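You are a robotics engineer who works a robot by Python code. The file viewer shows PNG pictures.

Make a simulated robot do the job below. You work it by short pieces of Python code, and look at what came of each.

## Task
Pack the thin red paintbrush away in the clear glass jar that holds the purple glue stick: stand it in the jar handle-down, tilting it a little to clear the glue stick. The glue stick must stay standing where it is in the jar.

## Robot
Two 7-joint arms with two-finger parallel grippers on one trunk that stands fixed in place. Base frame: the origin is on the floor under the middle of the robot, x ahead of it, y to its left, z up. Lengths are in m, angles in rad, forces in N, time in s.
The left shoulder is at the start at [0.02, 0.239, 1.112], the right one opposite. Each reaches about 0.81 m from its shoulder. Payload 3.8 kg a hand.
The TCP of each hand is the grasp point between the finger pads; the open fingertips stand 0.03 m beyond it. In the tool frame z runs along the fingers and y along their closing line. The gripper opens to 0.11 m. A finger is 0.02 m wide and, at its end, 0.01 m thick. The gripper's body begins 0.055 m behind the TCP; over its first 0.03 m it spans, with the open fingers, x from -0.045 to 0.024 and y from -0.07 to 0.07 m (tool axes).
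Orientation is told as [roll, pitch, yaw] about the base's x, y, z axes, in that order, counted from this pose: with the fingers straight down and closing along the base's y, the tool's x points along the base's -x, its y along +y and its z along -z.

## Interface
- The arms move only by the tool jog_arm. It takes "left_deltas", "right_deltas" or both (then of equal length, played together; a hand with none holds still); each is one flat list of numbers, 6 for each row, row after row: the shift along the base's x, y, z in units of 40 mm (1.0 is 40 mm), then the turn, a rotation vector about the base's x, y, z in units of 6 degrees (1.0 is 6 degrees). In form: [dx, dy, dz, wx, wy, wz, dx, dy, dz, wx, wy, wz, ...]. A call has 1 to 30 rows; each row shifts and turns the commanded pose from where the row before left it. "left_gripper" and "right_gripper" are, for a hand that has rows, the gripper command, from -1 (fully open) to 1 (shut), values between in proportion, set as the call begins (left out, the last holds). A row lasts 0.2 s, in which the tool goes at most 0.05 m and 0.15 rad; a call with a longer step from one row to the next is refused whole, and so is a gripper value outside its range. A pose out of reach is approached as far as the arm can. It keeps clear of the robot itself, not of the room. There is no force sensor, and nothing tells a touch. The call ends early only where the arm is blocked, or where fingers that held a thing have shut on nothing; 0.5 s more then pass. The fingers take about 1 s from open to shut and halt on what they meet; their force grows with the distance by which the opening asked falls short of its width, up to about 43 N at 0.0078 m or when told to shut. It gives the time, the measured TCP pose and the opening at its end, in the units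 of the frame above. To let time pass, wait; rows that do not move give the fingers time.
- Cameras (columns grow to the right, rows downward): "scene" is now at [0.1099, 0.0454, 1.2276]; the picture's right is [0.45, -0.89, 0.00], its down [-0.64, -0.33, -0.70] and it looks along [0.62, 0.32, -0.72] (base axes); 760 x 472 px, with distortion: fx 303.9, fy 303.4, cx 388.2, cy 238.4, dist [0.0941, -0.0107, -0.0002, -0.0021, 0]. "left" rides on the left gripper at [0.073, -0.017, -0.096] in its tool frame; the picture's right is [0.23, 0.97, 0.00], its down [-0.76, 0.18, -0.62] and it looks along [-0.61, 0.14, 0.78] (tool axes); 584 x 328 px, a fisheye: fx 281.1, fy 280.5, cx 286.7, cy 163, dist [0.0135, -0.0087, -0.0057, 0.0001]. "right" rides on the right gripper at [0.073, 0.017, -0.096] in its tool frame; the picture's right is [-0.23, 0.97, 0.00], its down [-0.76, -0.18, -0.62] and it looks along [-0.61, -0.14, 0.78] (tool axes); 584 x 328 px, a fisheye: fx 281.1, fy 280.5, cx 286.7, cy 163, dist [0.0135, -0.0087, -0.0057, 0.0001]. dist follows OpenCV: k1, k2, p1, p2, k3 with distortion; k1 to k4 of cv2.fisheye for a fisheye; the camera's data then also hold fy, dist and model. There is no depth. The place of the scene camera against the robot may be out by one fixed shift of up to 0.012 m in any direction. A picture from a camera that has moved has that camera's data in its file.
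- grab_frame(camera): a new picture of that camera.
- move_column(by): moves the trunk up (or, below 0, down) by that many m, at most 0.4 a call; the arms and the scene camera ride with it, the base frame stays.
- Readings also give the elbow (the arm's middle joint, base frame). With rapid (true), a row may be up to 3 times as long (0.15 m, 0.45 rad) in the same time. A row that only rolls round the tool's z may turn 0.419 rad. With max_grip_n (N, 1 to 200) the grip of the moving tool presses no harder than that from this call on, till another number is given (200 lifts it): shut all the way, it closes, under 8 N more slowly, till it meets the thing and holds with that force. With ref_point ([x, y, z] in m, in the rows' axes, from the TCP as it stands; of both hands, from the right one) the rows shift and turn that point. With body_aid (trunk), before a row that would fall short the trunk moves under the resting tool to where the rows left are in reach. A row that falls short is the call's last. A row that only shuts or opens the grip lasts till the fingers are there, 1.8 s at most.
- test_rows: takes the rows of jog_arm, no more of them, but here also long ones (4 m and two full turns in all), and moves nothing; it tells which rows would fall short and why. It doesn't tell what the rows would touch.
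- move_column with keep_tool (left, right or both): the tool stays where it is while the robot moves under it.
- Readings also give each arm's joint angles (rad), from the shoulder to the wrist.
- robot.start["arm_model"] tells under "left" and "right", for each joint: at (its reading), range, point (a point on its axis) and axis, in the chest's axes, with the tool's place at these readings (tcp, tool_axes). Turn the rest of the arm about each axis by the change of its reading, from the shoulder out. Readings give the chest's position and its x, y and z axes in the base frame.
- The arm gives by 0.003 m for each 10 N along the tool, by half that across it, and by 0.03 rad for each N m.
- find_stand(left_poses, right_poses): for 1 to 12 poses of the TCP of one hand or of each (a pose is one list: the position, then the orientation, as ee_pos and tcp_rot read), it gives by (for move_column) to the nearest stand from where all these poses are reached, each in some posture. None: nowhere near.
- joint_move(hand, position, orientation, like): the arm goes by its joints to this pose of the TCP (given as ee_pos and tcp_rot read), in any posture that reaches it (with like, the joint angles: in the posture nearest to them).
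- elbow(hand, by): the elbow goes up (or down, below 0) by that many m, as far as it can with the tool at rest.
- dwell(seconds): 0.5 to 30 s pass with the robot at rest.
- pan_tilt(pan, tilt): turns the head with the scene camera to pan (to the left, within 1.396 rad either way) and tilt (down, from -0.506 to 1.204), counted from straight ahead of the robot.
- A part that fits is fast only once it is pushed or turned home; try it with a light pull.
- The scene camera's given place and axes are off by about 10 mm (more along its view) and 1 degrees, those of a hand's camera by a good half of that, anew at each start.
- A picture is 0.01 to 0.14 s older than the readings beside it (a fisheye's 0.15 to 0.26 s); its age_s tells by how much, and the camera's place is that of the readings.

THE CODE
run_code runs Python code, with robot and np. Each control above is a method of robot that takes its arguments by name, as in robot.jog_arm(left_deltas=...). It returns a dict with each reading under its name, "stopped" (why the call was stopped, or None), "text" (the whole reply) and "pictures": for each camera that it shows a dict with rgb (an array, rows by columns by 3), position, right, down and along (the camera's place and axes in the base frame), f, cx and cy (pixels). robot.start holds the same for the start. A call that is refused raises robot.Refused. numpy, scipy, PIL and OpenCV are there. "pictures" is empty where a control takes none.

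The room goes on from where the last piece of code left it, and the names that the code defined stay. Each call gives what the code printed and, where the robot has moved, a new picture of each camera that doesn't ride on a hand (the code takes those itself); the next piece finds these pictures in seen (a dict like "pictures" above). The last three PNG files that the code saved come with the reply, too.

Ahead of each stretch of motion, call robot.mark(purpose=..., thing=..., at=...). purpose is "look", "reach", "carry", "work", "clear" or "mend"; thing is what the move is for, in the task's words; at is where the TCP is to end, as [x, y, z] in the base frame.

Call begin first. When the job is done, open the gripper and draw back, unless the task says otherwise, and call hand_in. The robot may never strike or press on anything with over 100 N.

Request:
begin()

```text
The code runs in /workdir/runs/start0.
t: 0.0
left_ee_pos: [0.3232, 0.4006, 1.1029]
left_tcp_rot: [-0.001, 0.001, 0.002]
left_opening: 0.1102
left_joint angles: [2.065, 1.368, -1.52, 1.99, 1.901, -2.011, 0.7]
left_elbow: [0.1021, 0.5477, 1.1583]
right_ee_pos: [0.4566, 0.065, 1.1075]
right_tcp_rot: [-0.003, 0.001, 0.002]
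right_opening: 0.1098
right_joint angles: [1.791, -0.082, -1.253, 1.079, -1.511, 1.936, -1.936]
right_elbow: [0.3289, -0.1843, 1.1894]
trunk travel left (down, up): [-0.209, 0.361]
chest position: [-0.0006, 0.0007, 1.1129]
chest axes: [[1.0, 0.0004, 0.0], [-0.0004, 1.0, 0.0], [0.0, 0.0, 1.0]]
head pan, tilt: [0.471, 0.798]
at 0 s; pictures: scene
```

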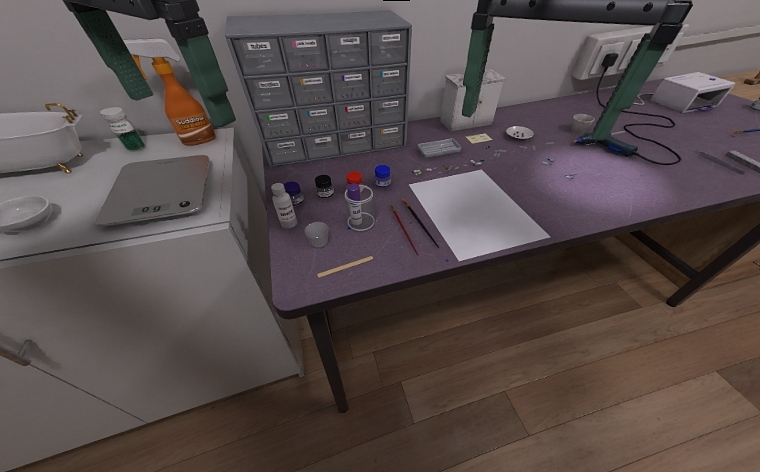

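```python
from PIL import Image
import cv2
print(robot.start.keys())
print(robot.start['arm_model'])
P={}
for c in ['scene','left','right']:
    r=robot.grab_frame(camera=c)
    p=r['pictures'][c]; P[c]=p
    print(c,{k:v for k,v in p.items() if k!='rgb'})
Image.fromarray(P['scene']['rgb'][150:290,260:470]).resize((1260,840),Image.BICUBIC).save('s.png')
for c in ['left','right']:
    Image.fromarray(P[c]['rgb']).resize((1168,656),Image.BICUBIC).save(c+'.png')
```

```text
dict_keys(['stopped', 'text', 't', 'left_ee_pos', 'left_tcp_rot', 'left_opening', 'left_joint angles', 'left_elbow', 'right_ee_pos', 'right_tcp_rot', 'right_opening', 'right_joint angles', 'right_elbow', 'trunk travel left (down, up)', 'chest position', 'chest axes', 'head pan, tilt', 'pictures', 'arm_model'])
{'left': {'at': [2.06472, 1.36869, -1.52053, 1.9902, 1.90154, -2.0101, 0.699], 'range': [[-1.15192, 2.96706], [-0.40143, 2.56563], [-2.56563, 2.56563], [0.03491, 2.51327], [-2.86234, 2.86234], [-2.00713, 2.00713], [-3.00197, 3.00197]], 'point': [[0.02, 0.1698, 0.0], [0.02, 0.2388, 0.0], [0.0371, 0.3336, 0.0092], [0.1018, 0.5487, 0.0457], [0.1826, 0.5173, 0.0949], [0.3229, 0.3996, 0.181], [0.3229, 0.3995, 0.126]], 'axis': [[0.0, -1.0, 0.0], [-0.4741, 0.0, 0.8805], [-0.1768, -0.9796, -0.0952], [0.5168, -0.0101, -0.8561], [-0.6931, 0.582, -0.4253], [-0.6431, -0.7658, 0.0001], [0.0, 0.0001, 1.0]], 'slides': [False, False, False, False, False, False, False], 'tcp': [0.3229, 0.3995, -0.009], 'tool_axes': [[-1.0, -0.0005, 0.0], [-0.0005, 1.0, -0.0001], [0.0, -0.0001, -1.0]]}, 'right': {'at': [1.79001, -0.08151, -1.25367, 1.07896, -1.5118, 1.93522, -1.93574], 'range': [[-1.15192, 2.96706], [-0.40143, 2.56563], [-2.56563, 2.56563], [0.03491, 2.51327], [-2.86234, 2.86234], [-2.00713, 2.00713], [-3.00197, 3.00197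]], 'point': [[0.02, -0.1698, 0.0], [0.02, -0.2388, 0.0], [0.1141, -0.2309, 0.021], [0.3294, -0.1845, 0.0784], [0.3885, -0.1125, 0.1139], [0.4559, 0.0642, 0.1859], [0.4559, 0.0642, 0.1309]], 'axis': [[0.0, -1.0, 0.0], [0.2174, 0.0, -0.9761], [0.9728, 0.0815, 0.2167], [-0.1818, -0.3109, 0.9329], [0.333, 0.8732, 0.3559], [-0.9343, 0.3564, 0.0], [-0.0002, -0.0006, -1.0]], 'slides': [False, False, False, False, False, False, False], 'tcp': [0.4558, 0.0641, -0.0041], 'tool_axes': [[-1.0, -0.0006, 0.0002], [-0.0006, 1.0, -0.0006], [-0.0002, -0.0006, -1.0]]}}
scene {'position': array([0.1099, 0.0454, 1.2276]), 'right': array([ 0.4548, -0.8906,  0.    ]), 'down': array([-0.637 , -0.3253, -0.6989]), 'along': array([ 0.6224,  0.3178, -0.7152]), 'f': 303.9, 'cx': 388.2, 'cy': 238.4, 'fy': 303.4, 'dist': array([ 0.0941, -0.0107, -0.0002, -0.0021,  0.    ]), 'model': 'radial', 'age_s': 0.022}
left {'position': array([0.249 , 0.3825, 1.2006]), 'right': array([-0.2277,  0.9737, -0.0013]), 'down': array([0.762 , 0.179 , 0.6225]), 'along': array([ 0.6063,  0.1407, -0.7827]), 'f': 281.1, 'cx': 286.7, 'cy': 163.0, 'fy': 280.5, 'dist': array([ 0.0135, -0.0087, -0.0057,  0.0001]), 'model': 'fisheye', 'age_s': 0.16}
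right {'position': array([0.3843, 0.0815, 1.2032]), 'right': array([ 2.271e-01,  9.739e-01, -5.000e-04]), 'down': array([ 0.7618, -0.1774,  0.6231]), 'along': array([ 0.6067, -0.1419, -0.7822]), 'f': 281.1, 'cx': 286.7, 'cy': 163.0, 'fy': 280.5, 'dist': array([ 0.0135, -0.0087, -0.0057,  0.0001]), 'model': 'fisheye', 'age_s': 0.178}
at 0 s; pictures: s.png, left.png, right.png
```

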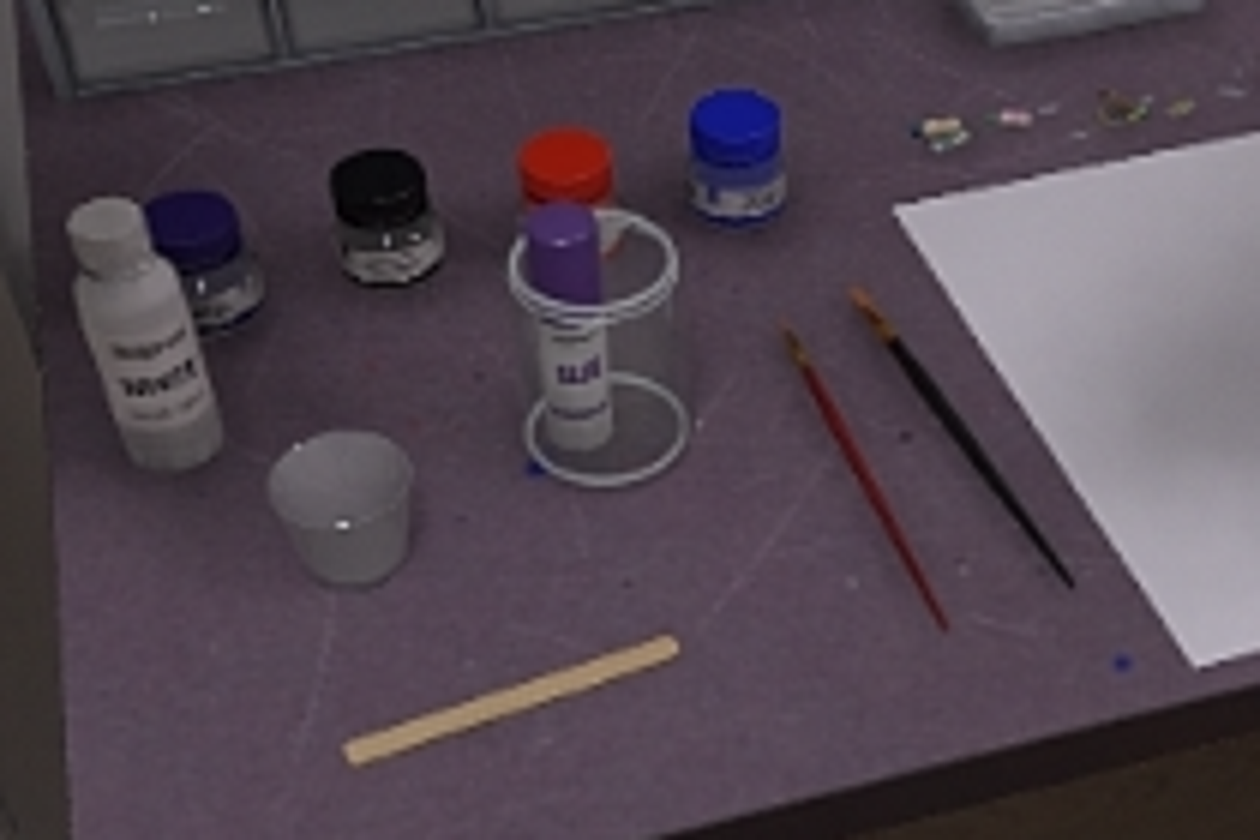

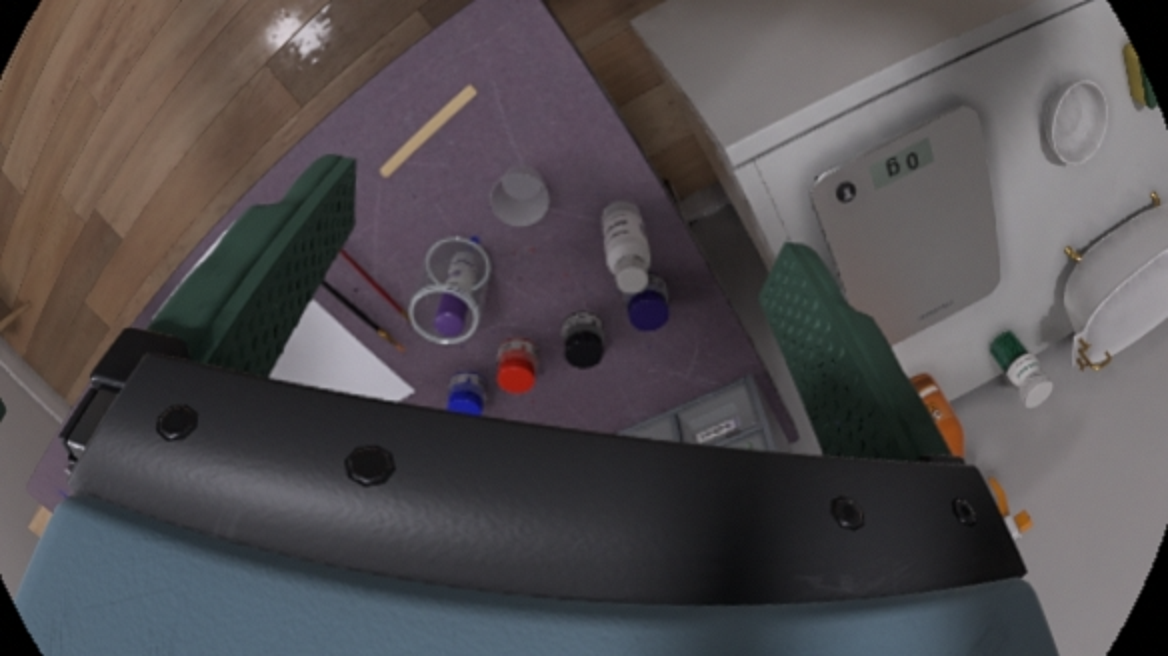

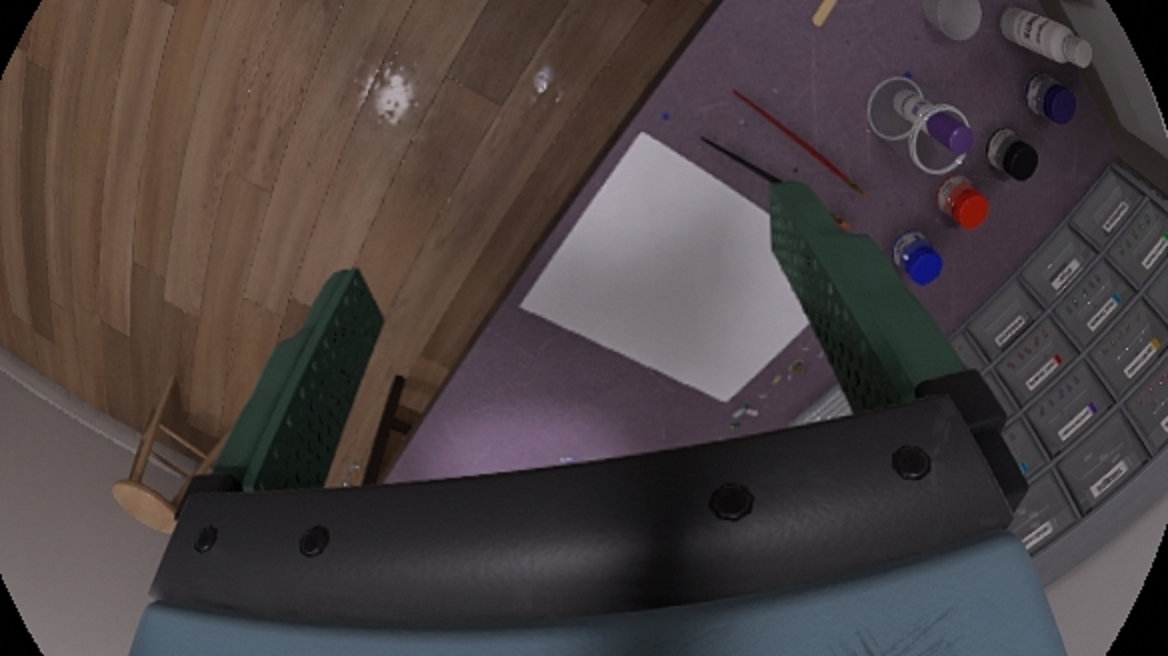

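```python
def ray(p,uv):
    K=np.array([[p['f'],0,p['cx']],[0,p['fy'],p['cy']],[0,0,1]])
    a=np.array(uv,float).reshape(1,1,2)
    if p['model']=='fisheye': n=cv2.fisheye.undistortPoints(a,K,np.array(p['dist'],float)).ravel()
    else: n=cv2.undistortPoints(a,K,np.array(p['dist'],float)).ravel()
    d=n[0]*np.array(p['right'])+n[1]*np.array(p['down'])+np.array(p['along'])
    return np.array(p['position']),d/np.linalg.norm(d)
def proj(p,X):
    K=np.array([[p['f'],0,p['cx']],[0,p['fy'],p['cy']],[0,0,1]])
    X=np.atleast_2d(X)-np.array(p['position'])
    c=np.stack([X@p['right'],X@p['down'],X@p['along']],1).reshape(-1,1,3).astype(float)
    if p['model']=='fisheye': u,_=cv2.fisheye.projectPoints(c,np.zeros(3),np.zeros(3),K,np.array(p['dist'],float))
    else: u,_=cv2.projectPoints(c,np.zeros(3),np.zeros(3),K,np.array(p['dist'],float))
    return u.reshape(-1,2)
def tri(obs):
    A=np.zeros((3,3));b=np.zeros(3);R=[ray(p,uv) for p,uv in obs]
    for o,d in R:
        M=np.eye(3)-np.outer(d,d);A+=M;b+=M@o
    X=np.linalg.solve(A,b)
    return X,[float(np.linalg.norm(np.cross(X-o,d))) for o,d in R]
def onz(p,uv,z):
    o,d=ray(p,uv);return o+d*(z-o[2])/d[2]
from PIL import ImageDraw
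def crop(p,x0,y0,x1,y1,s,name,pts=None,grid=10,gain=1.0):
    im=Image.fromarray(np.clip(p['rgb'][y0:y1,x0:x1]*gain,0,255).astype(np.uint8)).resize(((x1-x0)*s,(y1-y0)*s),Image.BICUBIC)
    d=ImageDraw.Draw(im)
    if grid:
      for x in range(-(-x0//grid)*grid,x1,grid):
        X=(x-x0+.5)*s; d.line([X,0,X,8],fill='yellow'); d.text((X+2,8),str(x),fill='yellow')
        for y in range(-(-y0//grid)*grid,y1,grid):
            Y=(y-y0+.5)*s; d.point([(X,Y),(X+1,Y)],fill='yellow')
      for y in range(-(-y0//grid)*grid,y1,grid):
        Y=(y-y0+.5)*s; d.line([0,Y,8,Y],fill='yellow'); d.text((10,Y-5),str(y),fill='yellow')
    if pts is not None:
        for u in pts:
            X=(u[0]-x0+.5)*s;Y=(u[1]-y0+.5)*s; d.ellipse([X-1.5,Y-1.5,X+1.5,Y+1.5],fill='lime')
    im.save(name)
crop(P['scene'],330,170,470,275,9,'s.png',gain=1.4)
crop(P['left'],160,70,290,200,8,'left.png',gain=1.4)
crop(P['right'],350,0,510,120,8,'right.png',gain=1.4)
```

```text
at 0 s; pictures: s.png, left.png, right.png
```

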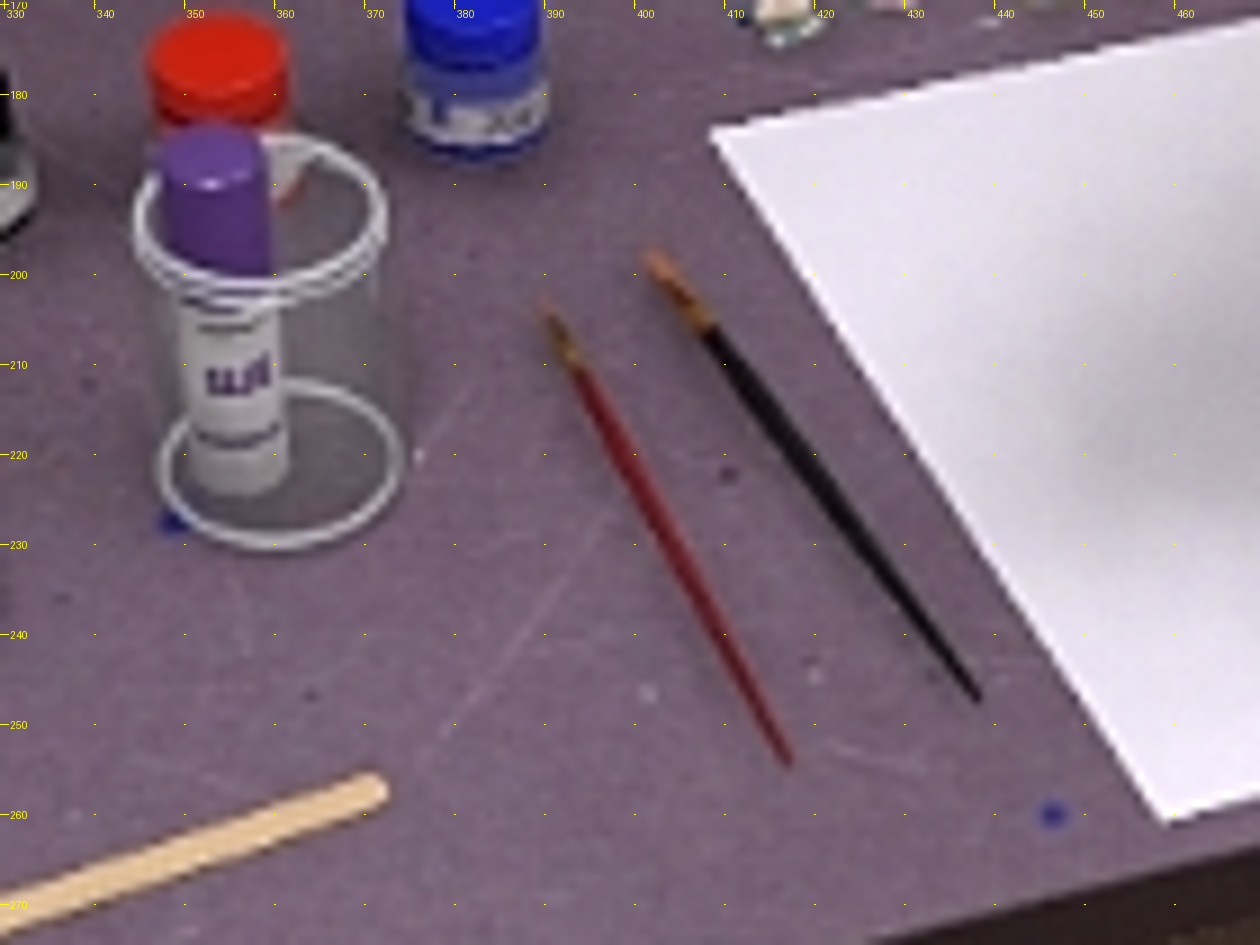

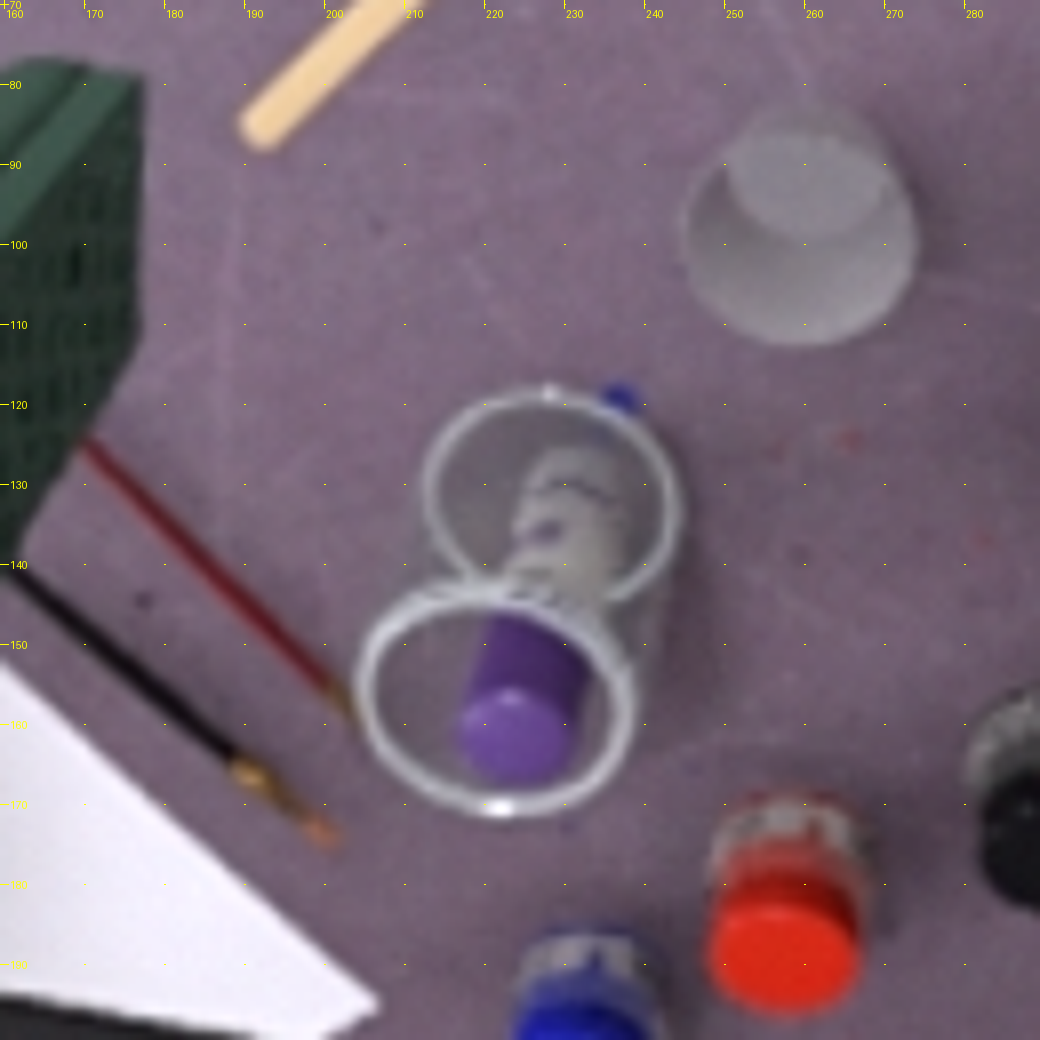

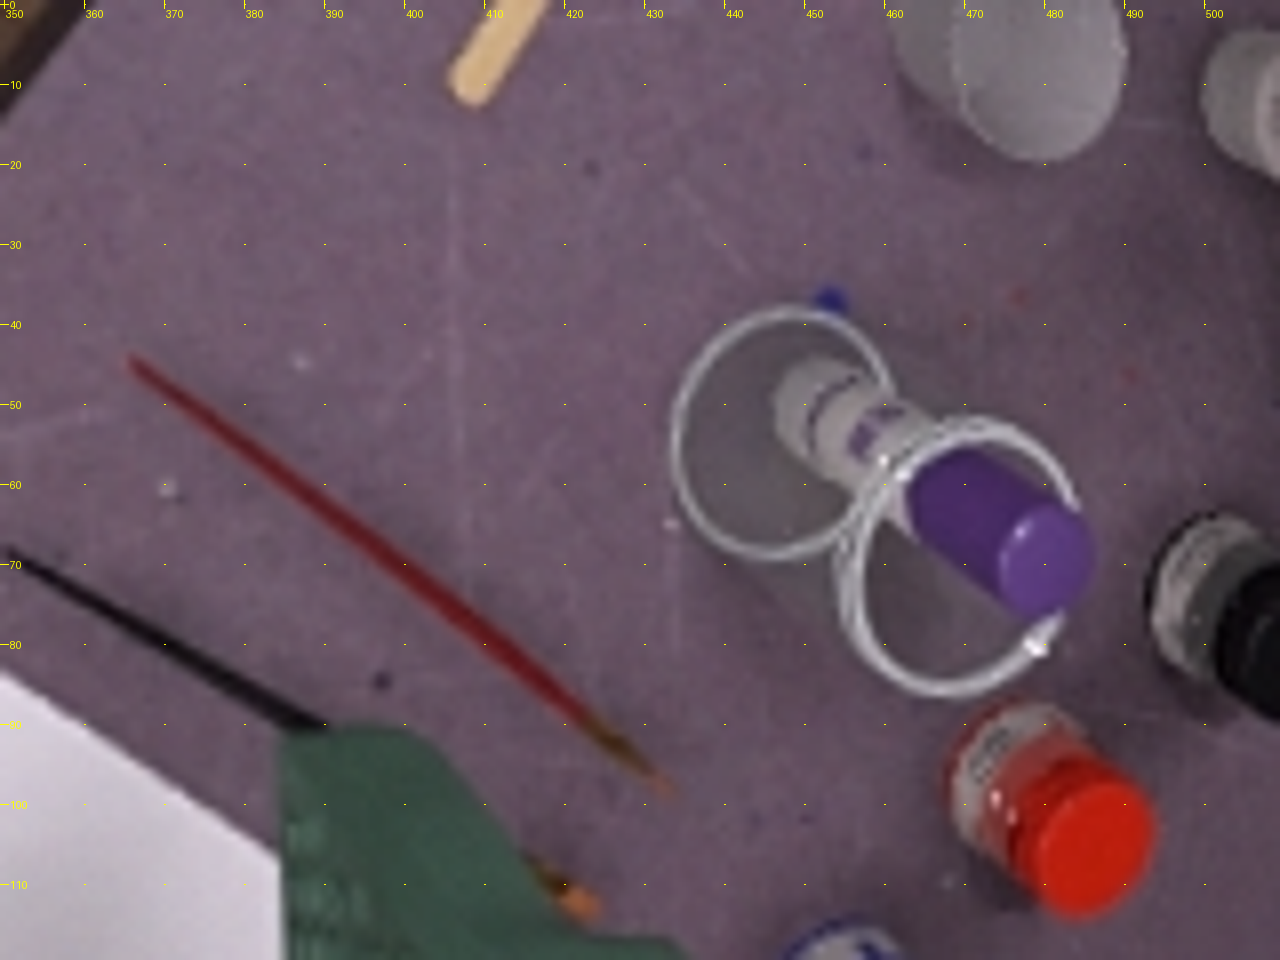

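```python
S,L,R=P['scene'],P['left'],P['right']
def sp(X,Y): return (330+X/9-.5,170+Y/9-.5)
def lp(X,Y): return (160+X/8-.5,70+Y/8-.5)
def rp(X,Y): return (350+X/8-.5,0+Y/8-.5)
F={
'dot':dict(S=sp(728,474),L=lp(143,600),R=rp(382,680)),
'bluedot':dict(S=sp(173,520),L=lp(619,400),R=rp(830,299)),
'dot2':dict(S=sp(311,695),L=lp(377,225),R=rp(591,167)),
'stickend':dict(S=sp(375,788),L=lp(261,129),R=rp(469,86)),
'redferr':dict(S=sp(578,372),L=lp(330,689),R=rp(590,722)),
'blacktip':dict(S=sp(656,264),L=lp(324,832),R=rp(584,904)),
'redend':dict(S=sp(790,766),R=rp(128,360)),
'redtip':dict(S=sp(541,298),R=rp(676,795)),
'gluetop':dict(S=sp(212,154),L=lp(515,739),R=rp(1048,563)),
'redlid':dict(S=sp(217,55),L=lp(783,958),R=rp(1093,845)),
'rim':dict(S=sp(261,213),L=lp(495,704),R=rp(964,562)),
'base':dict(S=sp(280,463),L=lp(552,499),R=rp(782,433)),
'white':dict(S=sp(648,692),R=rp(301,362)),
'white2':dict(S=sp(816,675),R=rp(167,489)),
'papc':dict(S=sp(708,129),L=lp(381,1005)),
'papc2':dict(S=sp(1163,825),R=(642/2-.25,131/2-.25)),
'blue2':dict(S=sp(1052,815),R=(665.5/2-.25,116/2-.25)),
}
C=dict(S=S,L=L,R=R)
for k,v in F.items():
    X,e=tri([(C[c],u) for c,u in v.items()])
    s=''
    if 'L' in v and 'R' in v: s=tri([(C[c],v[c]) for c in 'LR'])
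    print(k,X.round(4),np.round(e,4), (s[0].round(4),np.round(s[1],4)) if s else '')
```

```text
dot [0.604  0.2355 0.7462] [0.0039 0.0019 0.0025] (array([0.6051, 0.2342, 0.7475]), array([0.0009, 0.0009]))
bluedot [0.5224 0.3524 0.7462] [0.0047 0.0028 0.0042] (array([0.5245, 0.3506, 0.745 ]), array([0.0026, 0.0026]))
dot2 [0.4876 0.2916 0.7458] [0.0051 0.0032 0.0046] (array([0.4893, 0.2896, 0.7469]), array([0.0029, 0.0029]))
stickend [0.4674 0.2632 0.7479] [0.0047 0.0032 0.0046] (array([0.4688, 0.2615, 0.7498]), array([0.003, 0.003]))
redferr [0.6213 0.2875 0.7476] [0.0041 0.002  0.003 ] (array([0.6226, 0.286 , 0.7487]), array([0.0015, 0.0015]))
blacktip [0.6707 0.2874 0.7489] [0.0039 0.0016 0.0029] (array([0.6726, 0.2859, 0.7486]), array([0.0011, 0.0011]))
redend [0.5281 0.1874 0.7296] [0.0005 0.0005] 
redtip [0.6563 0.3196 0.733 ] [0.0007 0.0007] 
gluetop [0.5483 0.3477 0.8441] [0.0041 0.0026 0.0038] (array([0.5503, 0.3461, 0.8429]), array([0.0023, 0.0023]))
redlid [0.6525 0.4158 0.7865] [0.0041 0.0021 0.0034] (array([0.6555, 0.4149, 0.7835]), array([0.0016, 0.0016]))
rim [0.5556 0.3404 0.8246] [0.0042 0.0024 0.0037] (array([0.5577, 0.3388, 0.8232]), array([0.0021, 0.0021]))
base [0.5539 0.3397 0.7456] [0.0046 0.0028 0.0043] (array([0.5561, 0.3379, 0.7443]), array([0.0027, 0.0027]))
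white [0.5339 0.2273 0.7302] [0.0013 0.0013] 
white2 [0.5597 0.1934 0.7286] [0.0009 0.0009] 
papc [0.7359 0.3045 0.7469] [0.0009 0.0009] 
papc2 [0.553  0.1029 0.7275] [0.0004 0.0004] 
blue2 [0.5424 0.1262 0.7293] [0.0004 0.0004]
at 0 s; pictures: none, as the robot has not moved
```

```python
from scipy.spatial.transform import Rotation as Rot
for k in ['redend','redferr','redtip','blacktip']:
    print(k,[ (c,onz(C[c],u,0.749).round(4)) for c,u in F[k].items()])
R0=np.diag([-1.,1,-1])
def Rtool(rpy): return Rot.from_euler('xyz',rpy).as_matrix()@R0
def rpy_of(Rt): return Rot.from_matrix(Rt@R0.T).as_euler('xyz')
r=robot.find_stand(left_poses=[[0.61,0.275,0.776,0,0,0.8],[0.61,0.275,0.9,0,0,0.8],[0.555,0.325,0.98,0,-1.3,0],[0.56,0.325,0.88,0,-1.3,0]])
print(r['text'])
d=(np.array([0.61,0.275,0.9])-robot.start['left_ee_pos'])/0.04
r=robot.test_rows(left_deltas=[*d,0,0,46/6, 0,0,-0.124/0.04,0,0,0])
print(r['text'])
crop(S,440,0,720,170,4,'s.png',gain=1.6,grid=20)
crop(S,50,0,260,140,5,'s2.png',gain=1.6,grid=20)
```

```text
redend [('S', array([0.5118, 0.1823, 0.749 ])), ('R', array([0.5222, 0.1826, 0.749 ]))]
redferr [('S', array([0.6155, 0.2886, 0.749 ])), ('L', array([0.6205, 0.2858, 0.749 ])), ('R', array([0.6239, 0.2867, 0.749 ]))]
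redtip [('S', array([0.6389, 0.3116, 0.749 ])), ('R', array([0.647 , 0.3107, 0.749 ]))]
blacktip [('S', array([0.667 , 0.2897, 0.749 ])), ('L', array([0.6708, 0.2858, 0.749 ])), ('R', array([0.6736, 0.2864, 0.749 ]))]
by: None
every row is in reach
at 0 s; pictures: scene, s.png, s2.png
```

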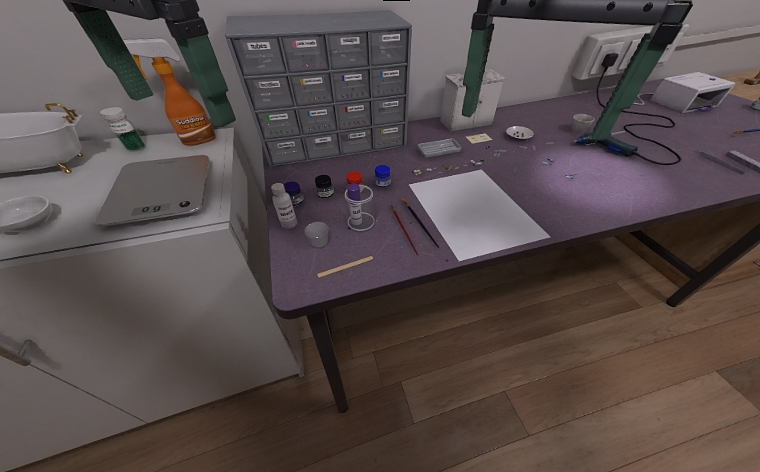

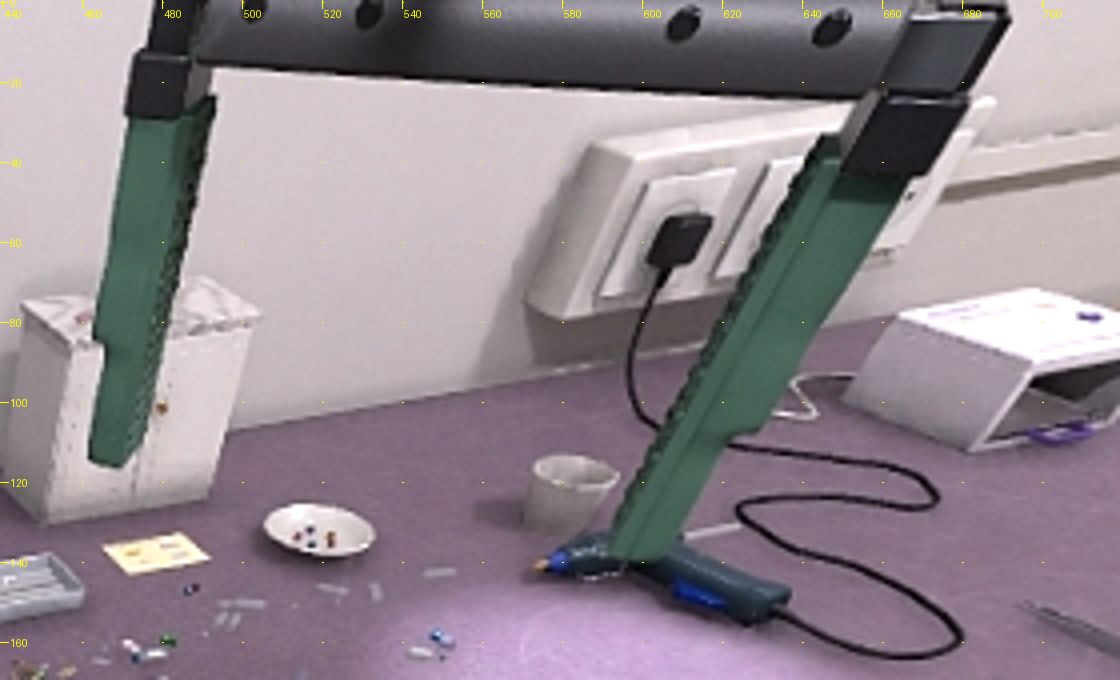

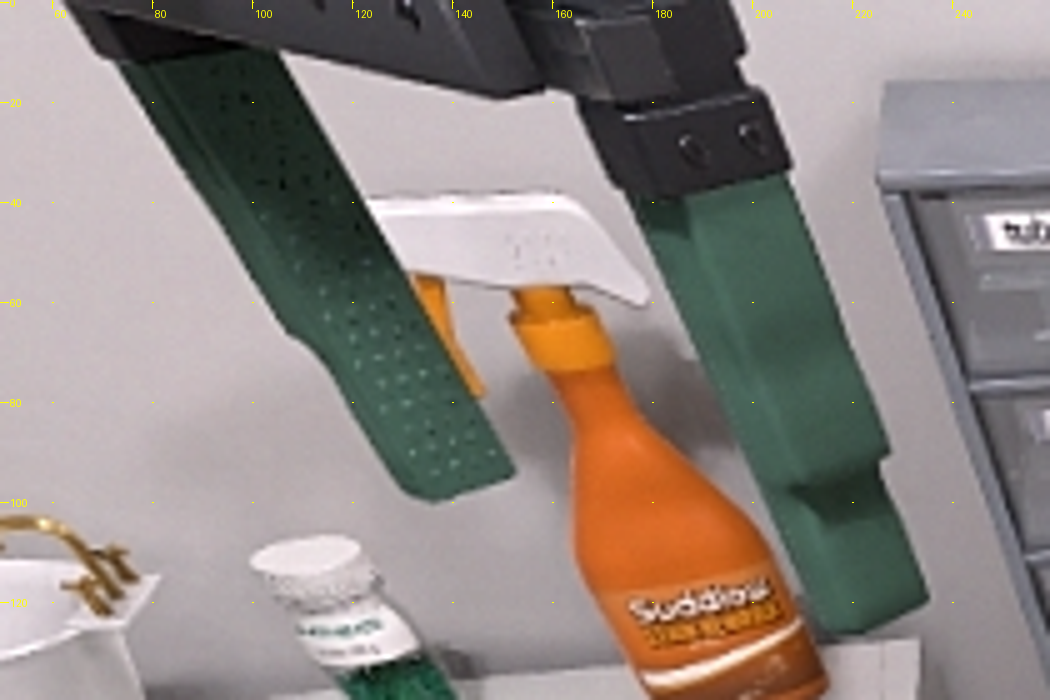

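```python
from scipy.optimize import least_squares
AM=robot.start['arm_model']['left']
def fk(q,full=False):
    Rr=np.eye(3);t=np.zeros(3);pts=[]
    for i in range(7):
        p=np.array(AM['point'][i]);a=np.array(AM['axis'][i]);a/=np.linalg.norm(a)
        pts.append(Rr@p+t)
        Ri=Rot.from_rotvec(a*(q[i]-AM['at'][i])).as_matrix()
        t=t+Rr@(p-Ri@p);Rr=Rr@Ri
    out=(Rr@np.array(AM['tcp'])+t,Rr@np.array(AM['tool_axes']).T)
    return out+(np.array(pts),) if full else out
rng=np.array(AM['range'])
def ik(p,Rt,q0,cz=1.1129):
    def f(q):
        a,B=fk(q);return np.r_[(a+[0,0,cz]-p)*5,Rot.from_matrix(B@Rt.T).as_rotvec(),0.002*(q-q0)]
    s=least_squares(f,np.clip(q0,rng[:,0]+.03,rng[:,1]-.03),bounds=(rng[:,0]+.02,rng[:,1]-.02))
    return s.x,np.linalg.norm(s.fun[:6])
q0=np.array(AM['at'])
for pose in [[0.61,0.275,0.776,0,0,0.8],[0.61,0.275,0.9,0,0,0.8],[0.555,0.325,0.98,0,-1.3,0],[0.56,0.325,0.88,0,-1.3,0]]:
    print(pose,robot.find_stand(left_poses=[pose])['text'])
    for cz in [1.113,1.0]:
        q,e=ik(np.array(pose[:3]),Rtool(pose[3:]),q0,cz);print('  ',cz,q.round(2),round(e,4),(fk(q,True)[2][3]+[0,0,cz]).round(3))
r=robot.test_rows(left_deltas=[*d,0,0,46/6, 0,0,-0.124/0.04,0,0,0]);print({k:v for k,v in r.items() if k!='pictures'})
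```

```text
[0.61, 0.275, 0.776, 0, 0, 0.8] by: None
   1.113 [ 1.37  0.35 -1.72  0.61  1.64 -1.29  1.07] 0.0 [0.326 0.322 1.046]
   1.0 [ 1.56  0.45 -1.69  0.82  1.65 -1.47  1.17] 0.0 [0.323 0.353 0.993]
[0.61, 0.275, 0.9, 0, 0, 0.8] by: 0.0
   1.113 [ 1.58  0.46 -1.69  0.83  1.66 -1.49  1.17] 0.0 [0.322 0.354 1.112]
   1.0 [ 1.76  0.42 -1.67  0.76  1.7  -1.68  1.13] 0.0 [0.321 0.344 1.054]
[0.555, 0.325, 0.98, 0, -1.3, 0] by: 0.0
   1.113 [ 1.33  1.2  -1.56  2.06  0.06 -0.85  1.53] 0.0 [0.159 0.529 1.079]
   1.0 [ 1.6   1.22 -1.5   2.09  0.46 -0.93  1.25] 0.0 [0.157 0.532 1.006]
[0.56, 0.325, 0.88, 0, -1.3, 0] by: 0.0
   1.113 [ 1.13  1.11 -1.62  1.9  -0.29 -0.81  1.79] 0.0 [0.173 0.515 1.04 ]
   1.0 [ 1.35  1.2  -1.54  2.05  0.11 -0.85  1.49] 0.0 [0.161 0.529 0.97 ]
{'stopped': None, 'text': 'every row is in reach', 'every row is in reach': ''}
at 0 s; pictures: scene
```

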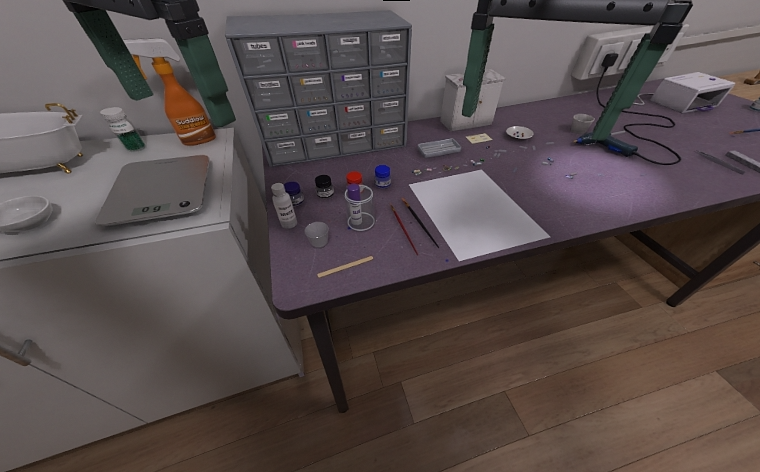

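```python
print('cabinet corner',tri([(S,(231,222)),(L,(735/2,168/2))]))
state=dict(p=np.array(robot.start['left_ee_pos']),R=Rtool([0,0,0]))
def mkrows(poses,p0=None,Rs=None):
    p0=state['p'] if p0 is None else p0; Rs=state['R'] if Rs is None else Rs
    rows=[]
    for p,Rt in poses:
        rows+=list((p-p0)/0.04)+list(Rot.from_matrix(Rt@Rs.T).as_rotvec()/np.radians(6));p0,Rs=p,Rt
    return [float(x) for x in rows]
def line(p1,R1,n,p0=None,Rs=None):
    p0=state['p'] if p0 is None else p0; Rs=state['R'] if Rs is None else Rs
    w=Rot.from_matrix(R1@Rs.T).as_rotvec();out=[]
    for i in range(1,n+1):
        s=.5-.5*np.cos(np.pi*i/n)
        out.append((p0+s*(np.array(p1)-p0),Rot.from_rotvec(w*s).as_matrix()@Rs))
    return out
def go(poses,**kw):
    r=robot.jog_arm(left_deltas=mkrows(poses),**kw)
    state['p'],state['R']=poses[-1]
    print('stopped',r['stopped'],'cmd',state['p'].round(4),rpy_of(state['R']).round(3))
    for k in ['t','left_ee_pos','left_tcp_rot','left_opening','left_joint angles','left_elbow','chest position','right_ee_pos']: print(' ',k,r.get(k))
    return r
def snap(c):
    r=robot.grab_frame(camera=c);p=r['pictures'][c];p['rd']={k:v for k,v in r.items() if k not in('pictures','text')};return p
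def snapavg(c,n=5):
    ps=[snap(c) for _ in range(n)];p=ps[-1]
    p['rgb']=np.mean([q['rgb'].astype(float) for q in ps],0).round().astype(np.uint8);return p
S0,L0,Rr0=snapavg('scene'),snapavg('left'),snapavg('right')
print(L0['rd'],L0['position'])
H=np.array([0.609,0.271,0.895])
robot.mark(purpose='reach',thing='thin red paintbrush',at=[0.61,0.272,0.777])
r=go(line(H,Rtool([0,0,0.80]),14),left_gripper=0.5)
L1=snapavg('left');S1=snapavg('scene');Rr1=snapavg('right')
Image.fromarray(L1['rgb']).resize((1168,656),Image.BICUBIC).save('left.png')
Image.fromarray(Rr1['rgb']).resize((1168,656),Image.BICUBIC).save('right.png')
```

```text
cabinet corner (array([0.37891923, 0.54123329, 0.79852363]), [0.0009115059699677927, 0.0009115059699678074])
{'stopped': None, 'taken': ''} [0.249  0.3825 1.2006]
stopped None cmd [0.609 0.271 0.895] [0.  0.  0.8]
  t 3.2
  left_ee_pos [0.6093, 0.27, 0.8949]
  left_tcp_rot [0.003, 0.003, 0.799]
  left_opening 0.0277
  left_joint angles [1.567, 0.45, -1.679, 0.833, 1.644, -1.492, 1.18]
  left_elbow [0.322, 0.3567, 1.1061]
  chest position [-0.0005, 0.0005, 1.1128]
  right_ee_pos [0.4567, 0.0648, 1.1075]
at 3 s; pictures: scene, left.png, right.png
```

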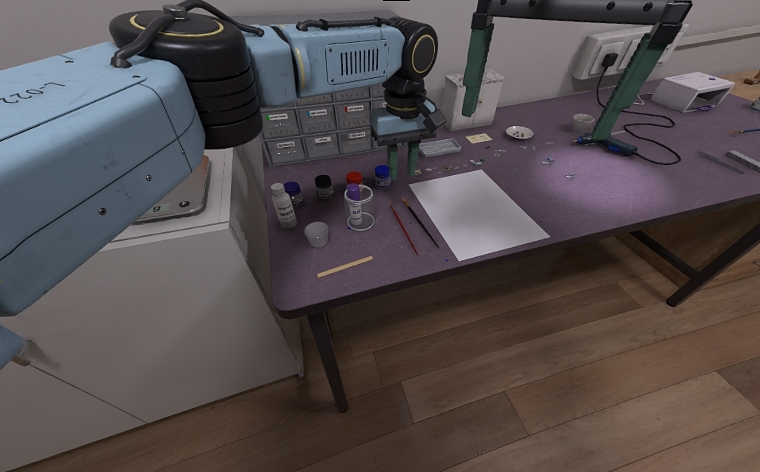

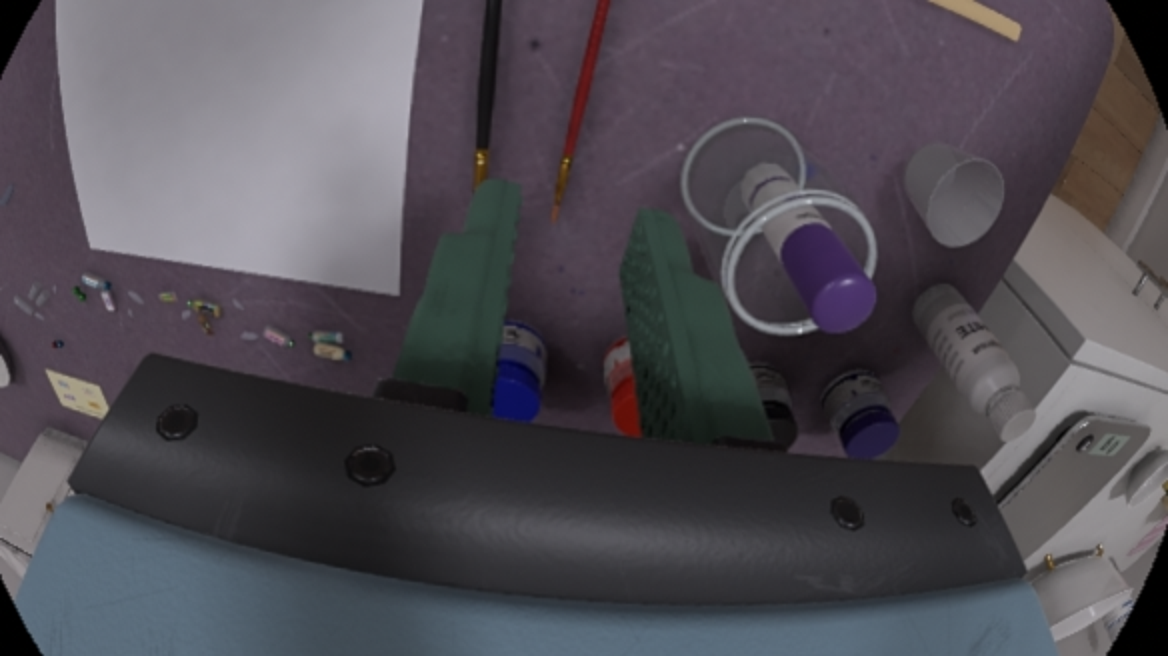

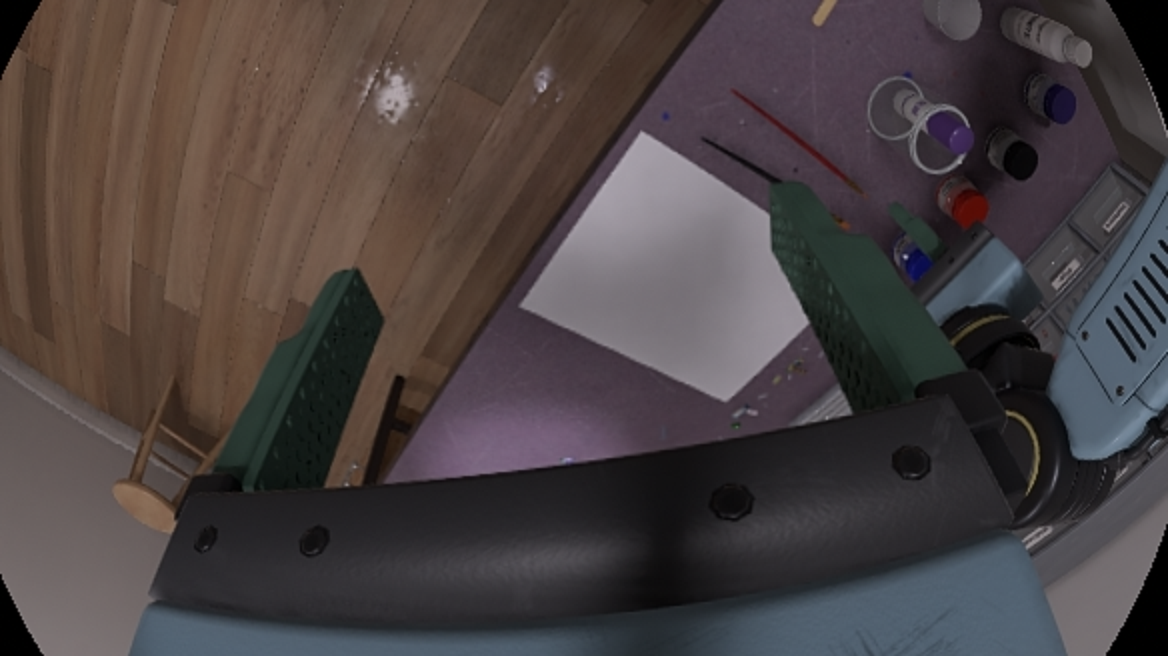

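```python
rd1=r
print({k:v for k,v in L1.items() if k!='rgb'})
crop(L1,190,0,360,160,7,'a.png',gain=1.7)
crop(L1,330,0,520,180,6,'b.png',gain=1.7)
crop(S1,340,90,460,200,9,'c.png',gain=1.7)
```

```text
{'position': array([0.571 , 0.2057, 0.9916]), 'right': array([-0.856 ,  0.5169,  0.0048]), 'down': array([0.4075, 0.669 , 0.6216]), 'along': array([ 0.3181,  0.5341, -0.7833]), 'f': 281.1, 'cx': 286.7, 'cy': 163.0, 'fy': 280.5, 'dist': array([ 0.0135, -0.0087, -0.0057,  0.0001]), 'model': 'fisheye', 'age_s': 0.164, 'rd': {'stopped': None, 'taken': ''}}
at 3 s; pictures: a.png, b.png, c.png
```

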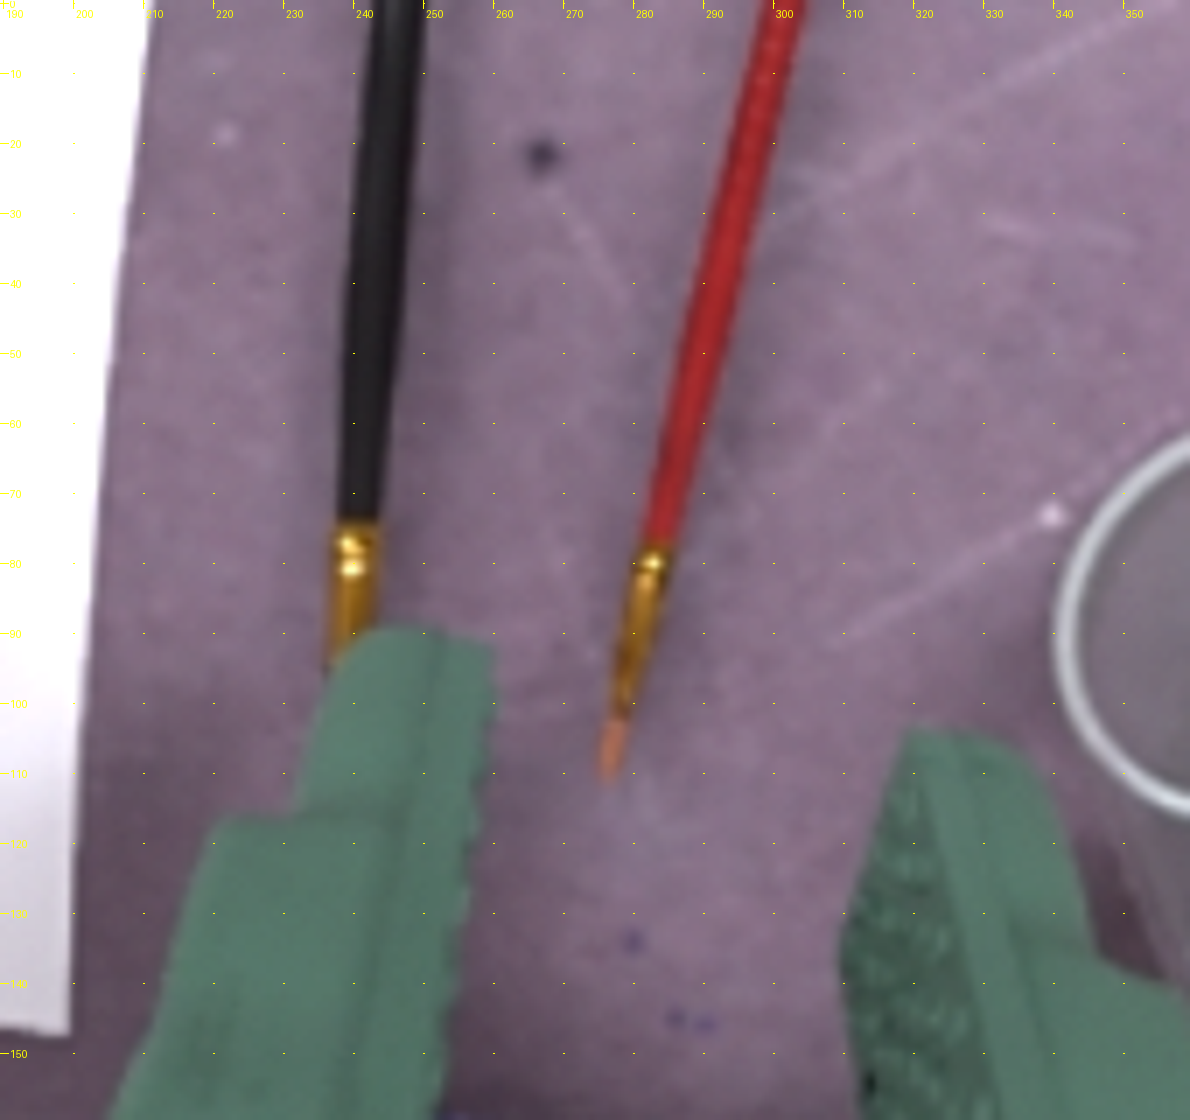

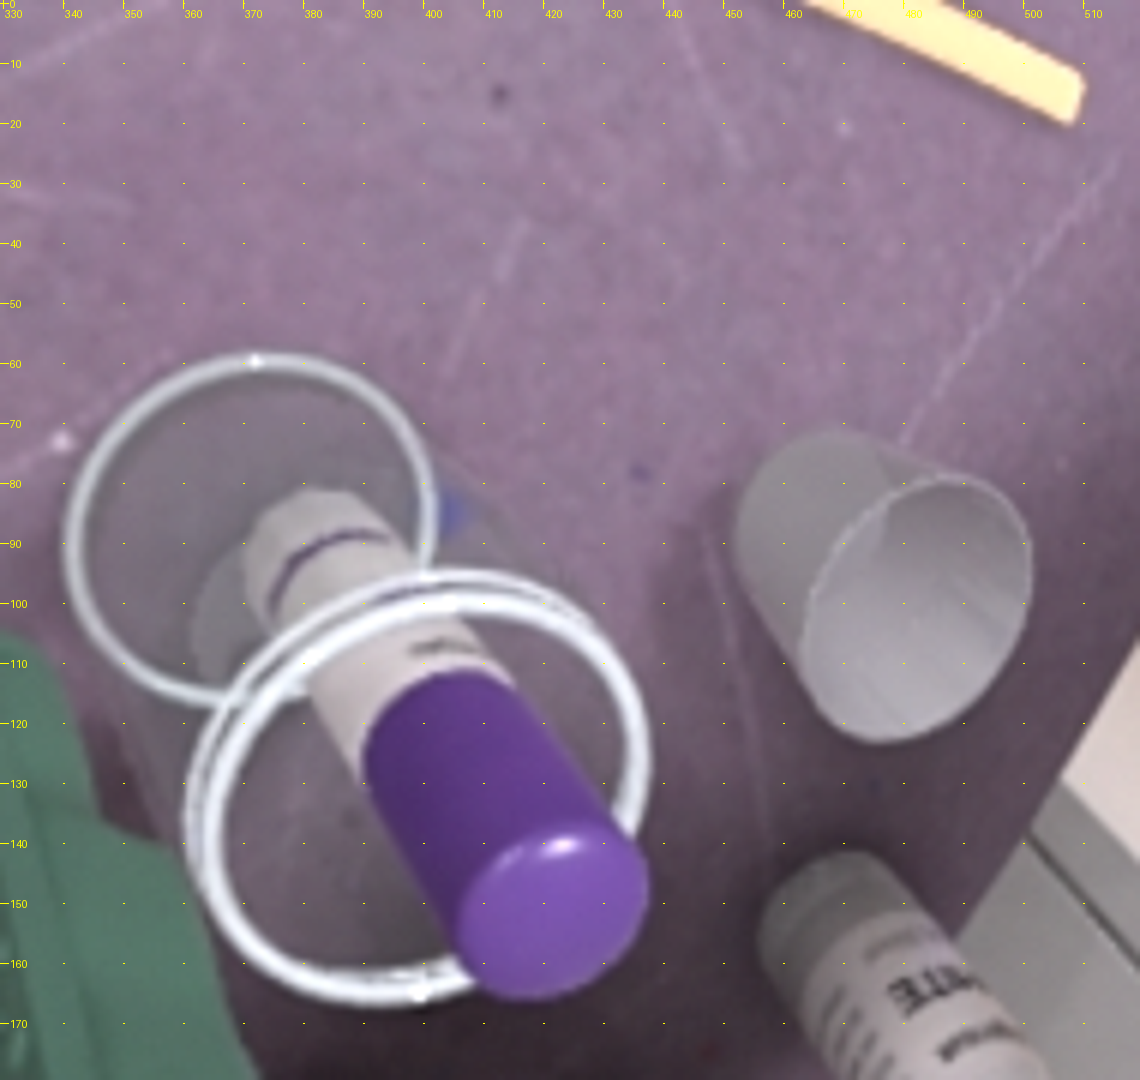

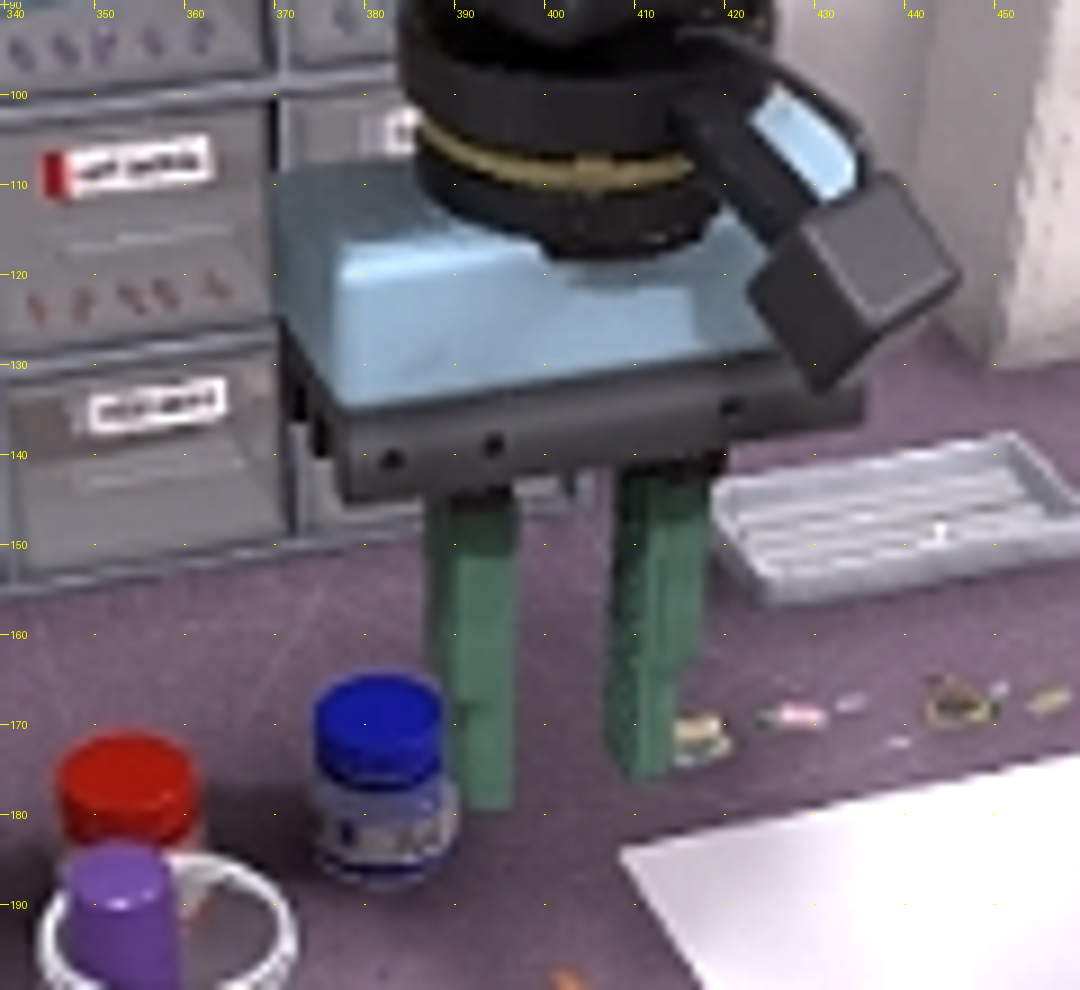

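```python
crop(L0,100,60,220,170,9,'a.png',gain=2.0)
crop(L0,360,100,460,200,9,'b.png',gain=2.0)
crop(S1,380,150,430,190,20,'c.png',gain=2.0,grid=5)
```

```text
at 3 s; pictures: a.png, b.png, c.png
```

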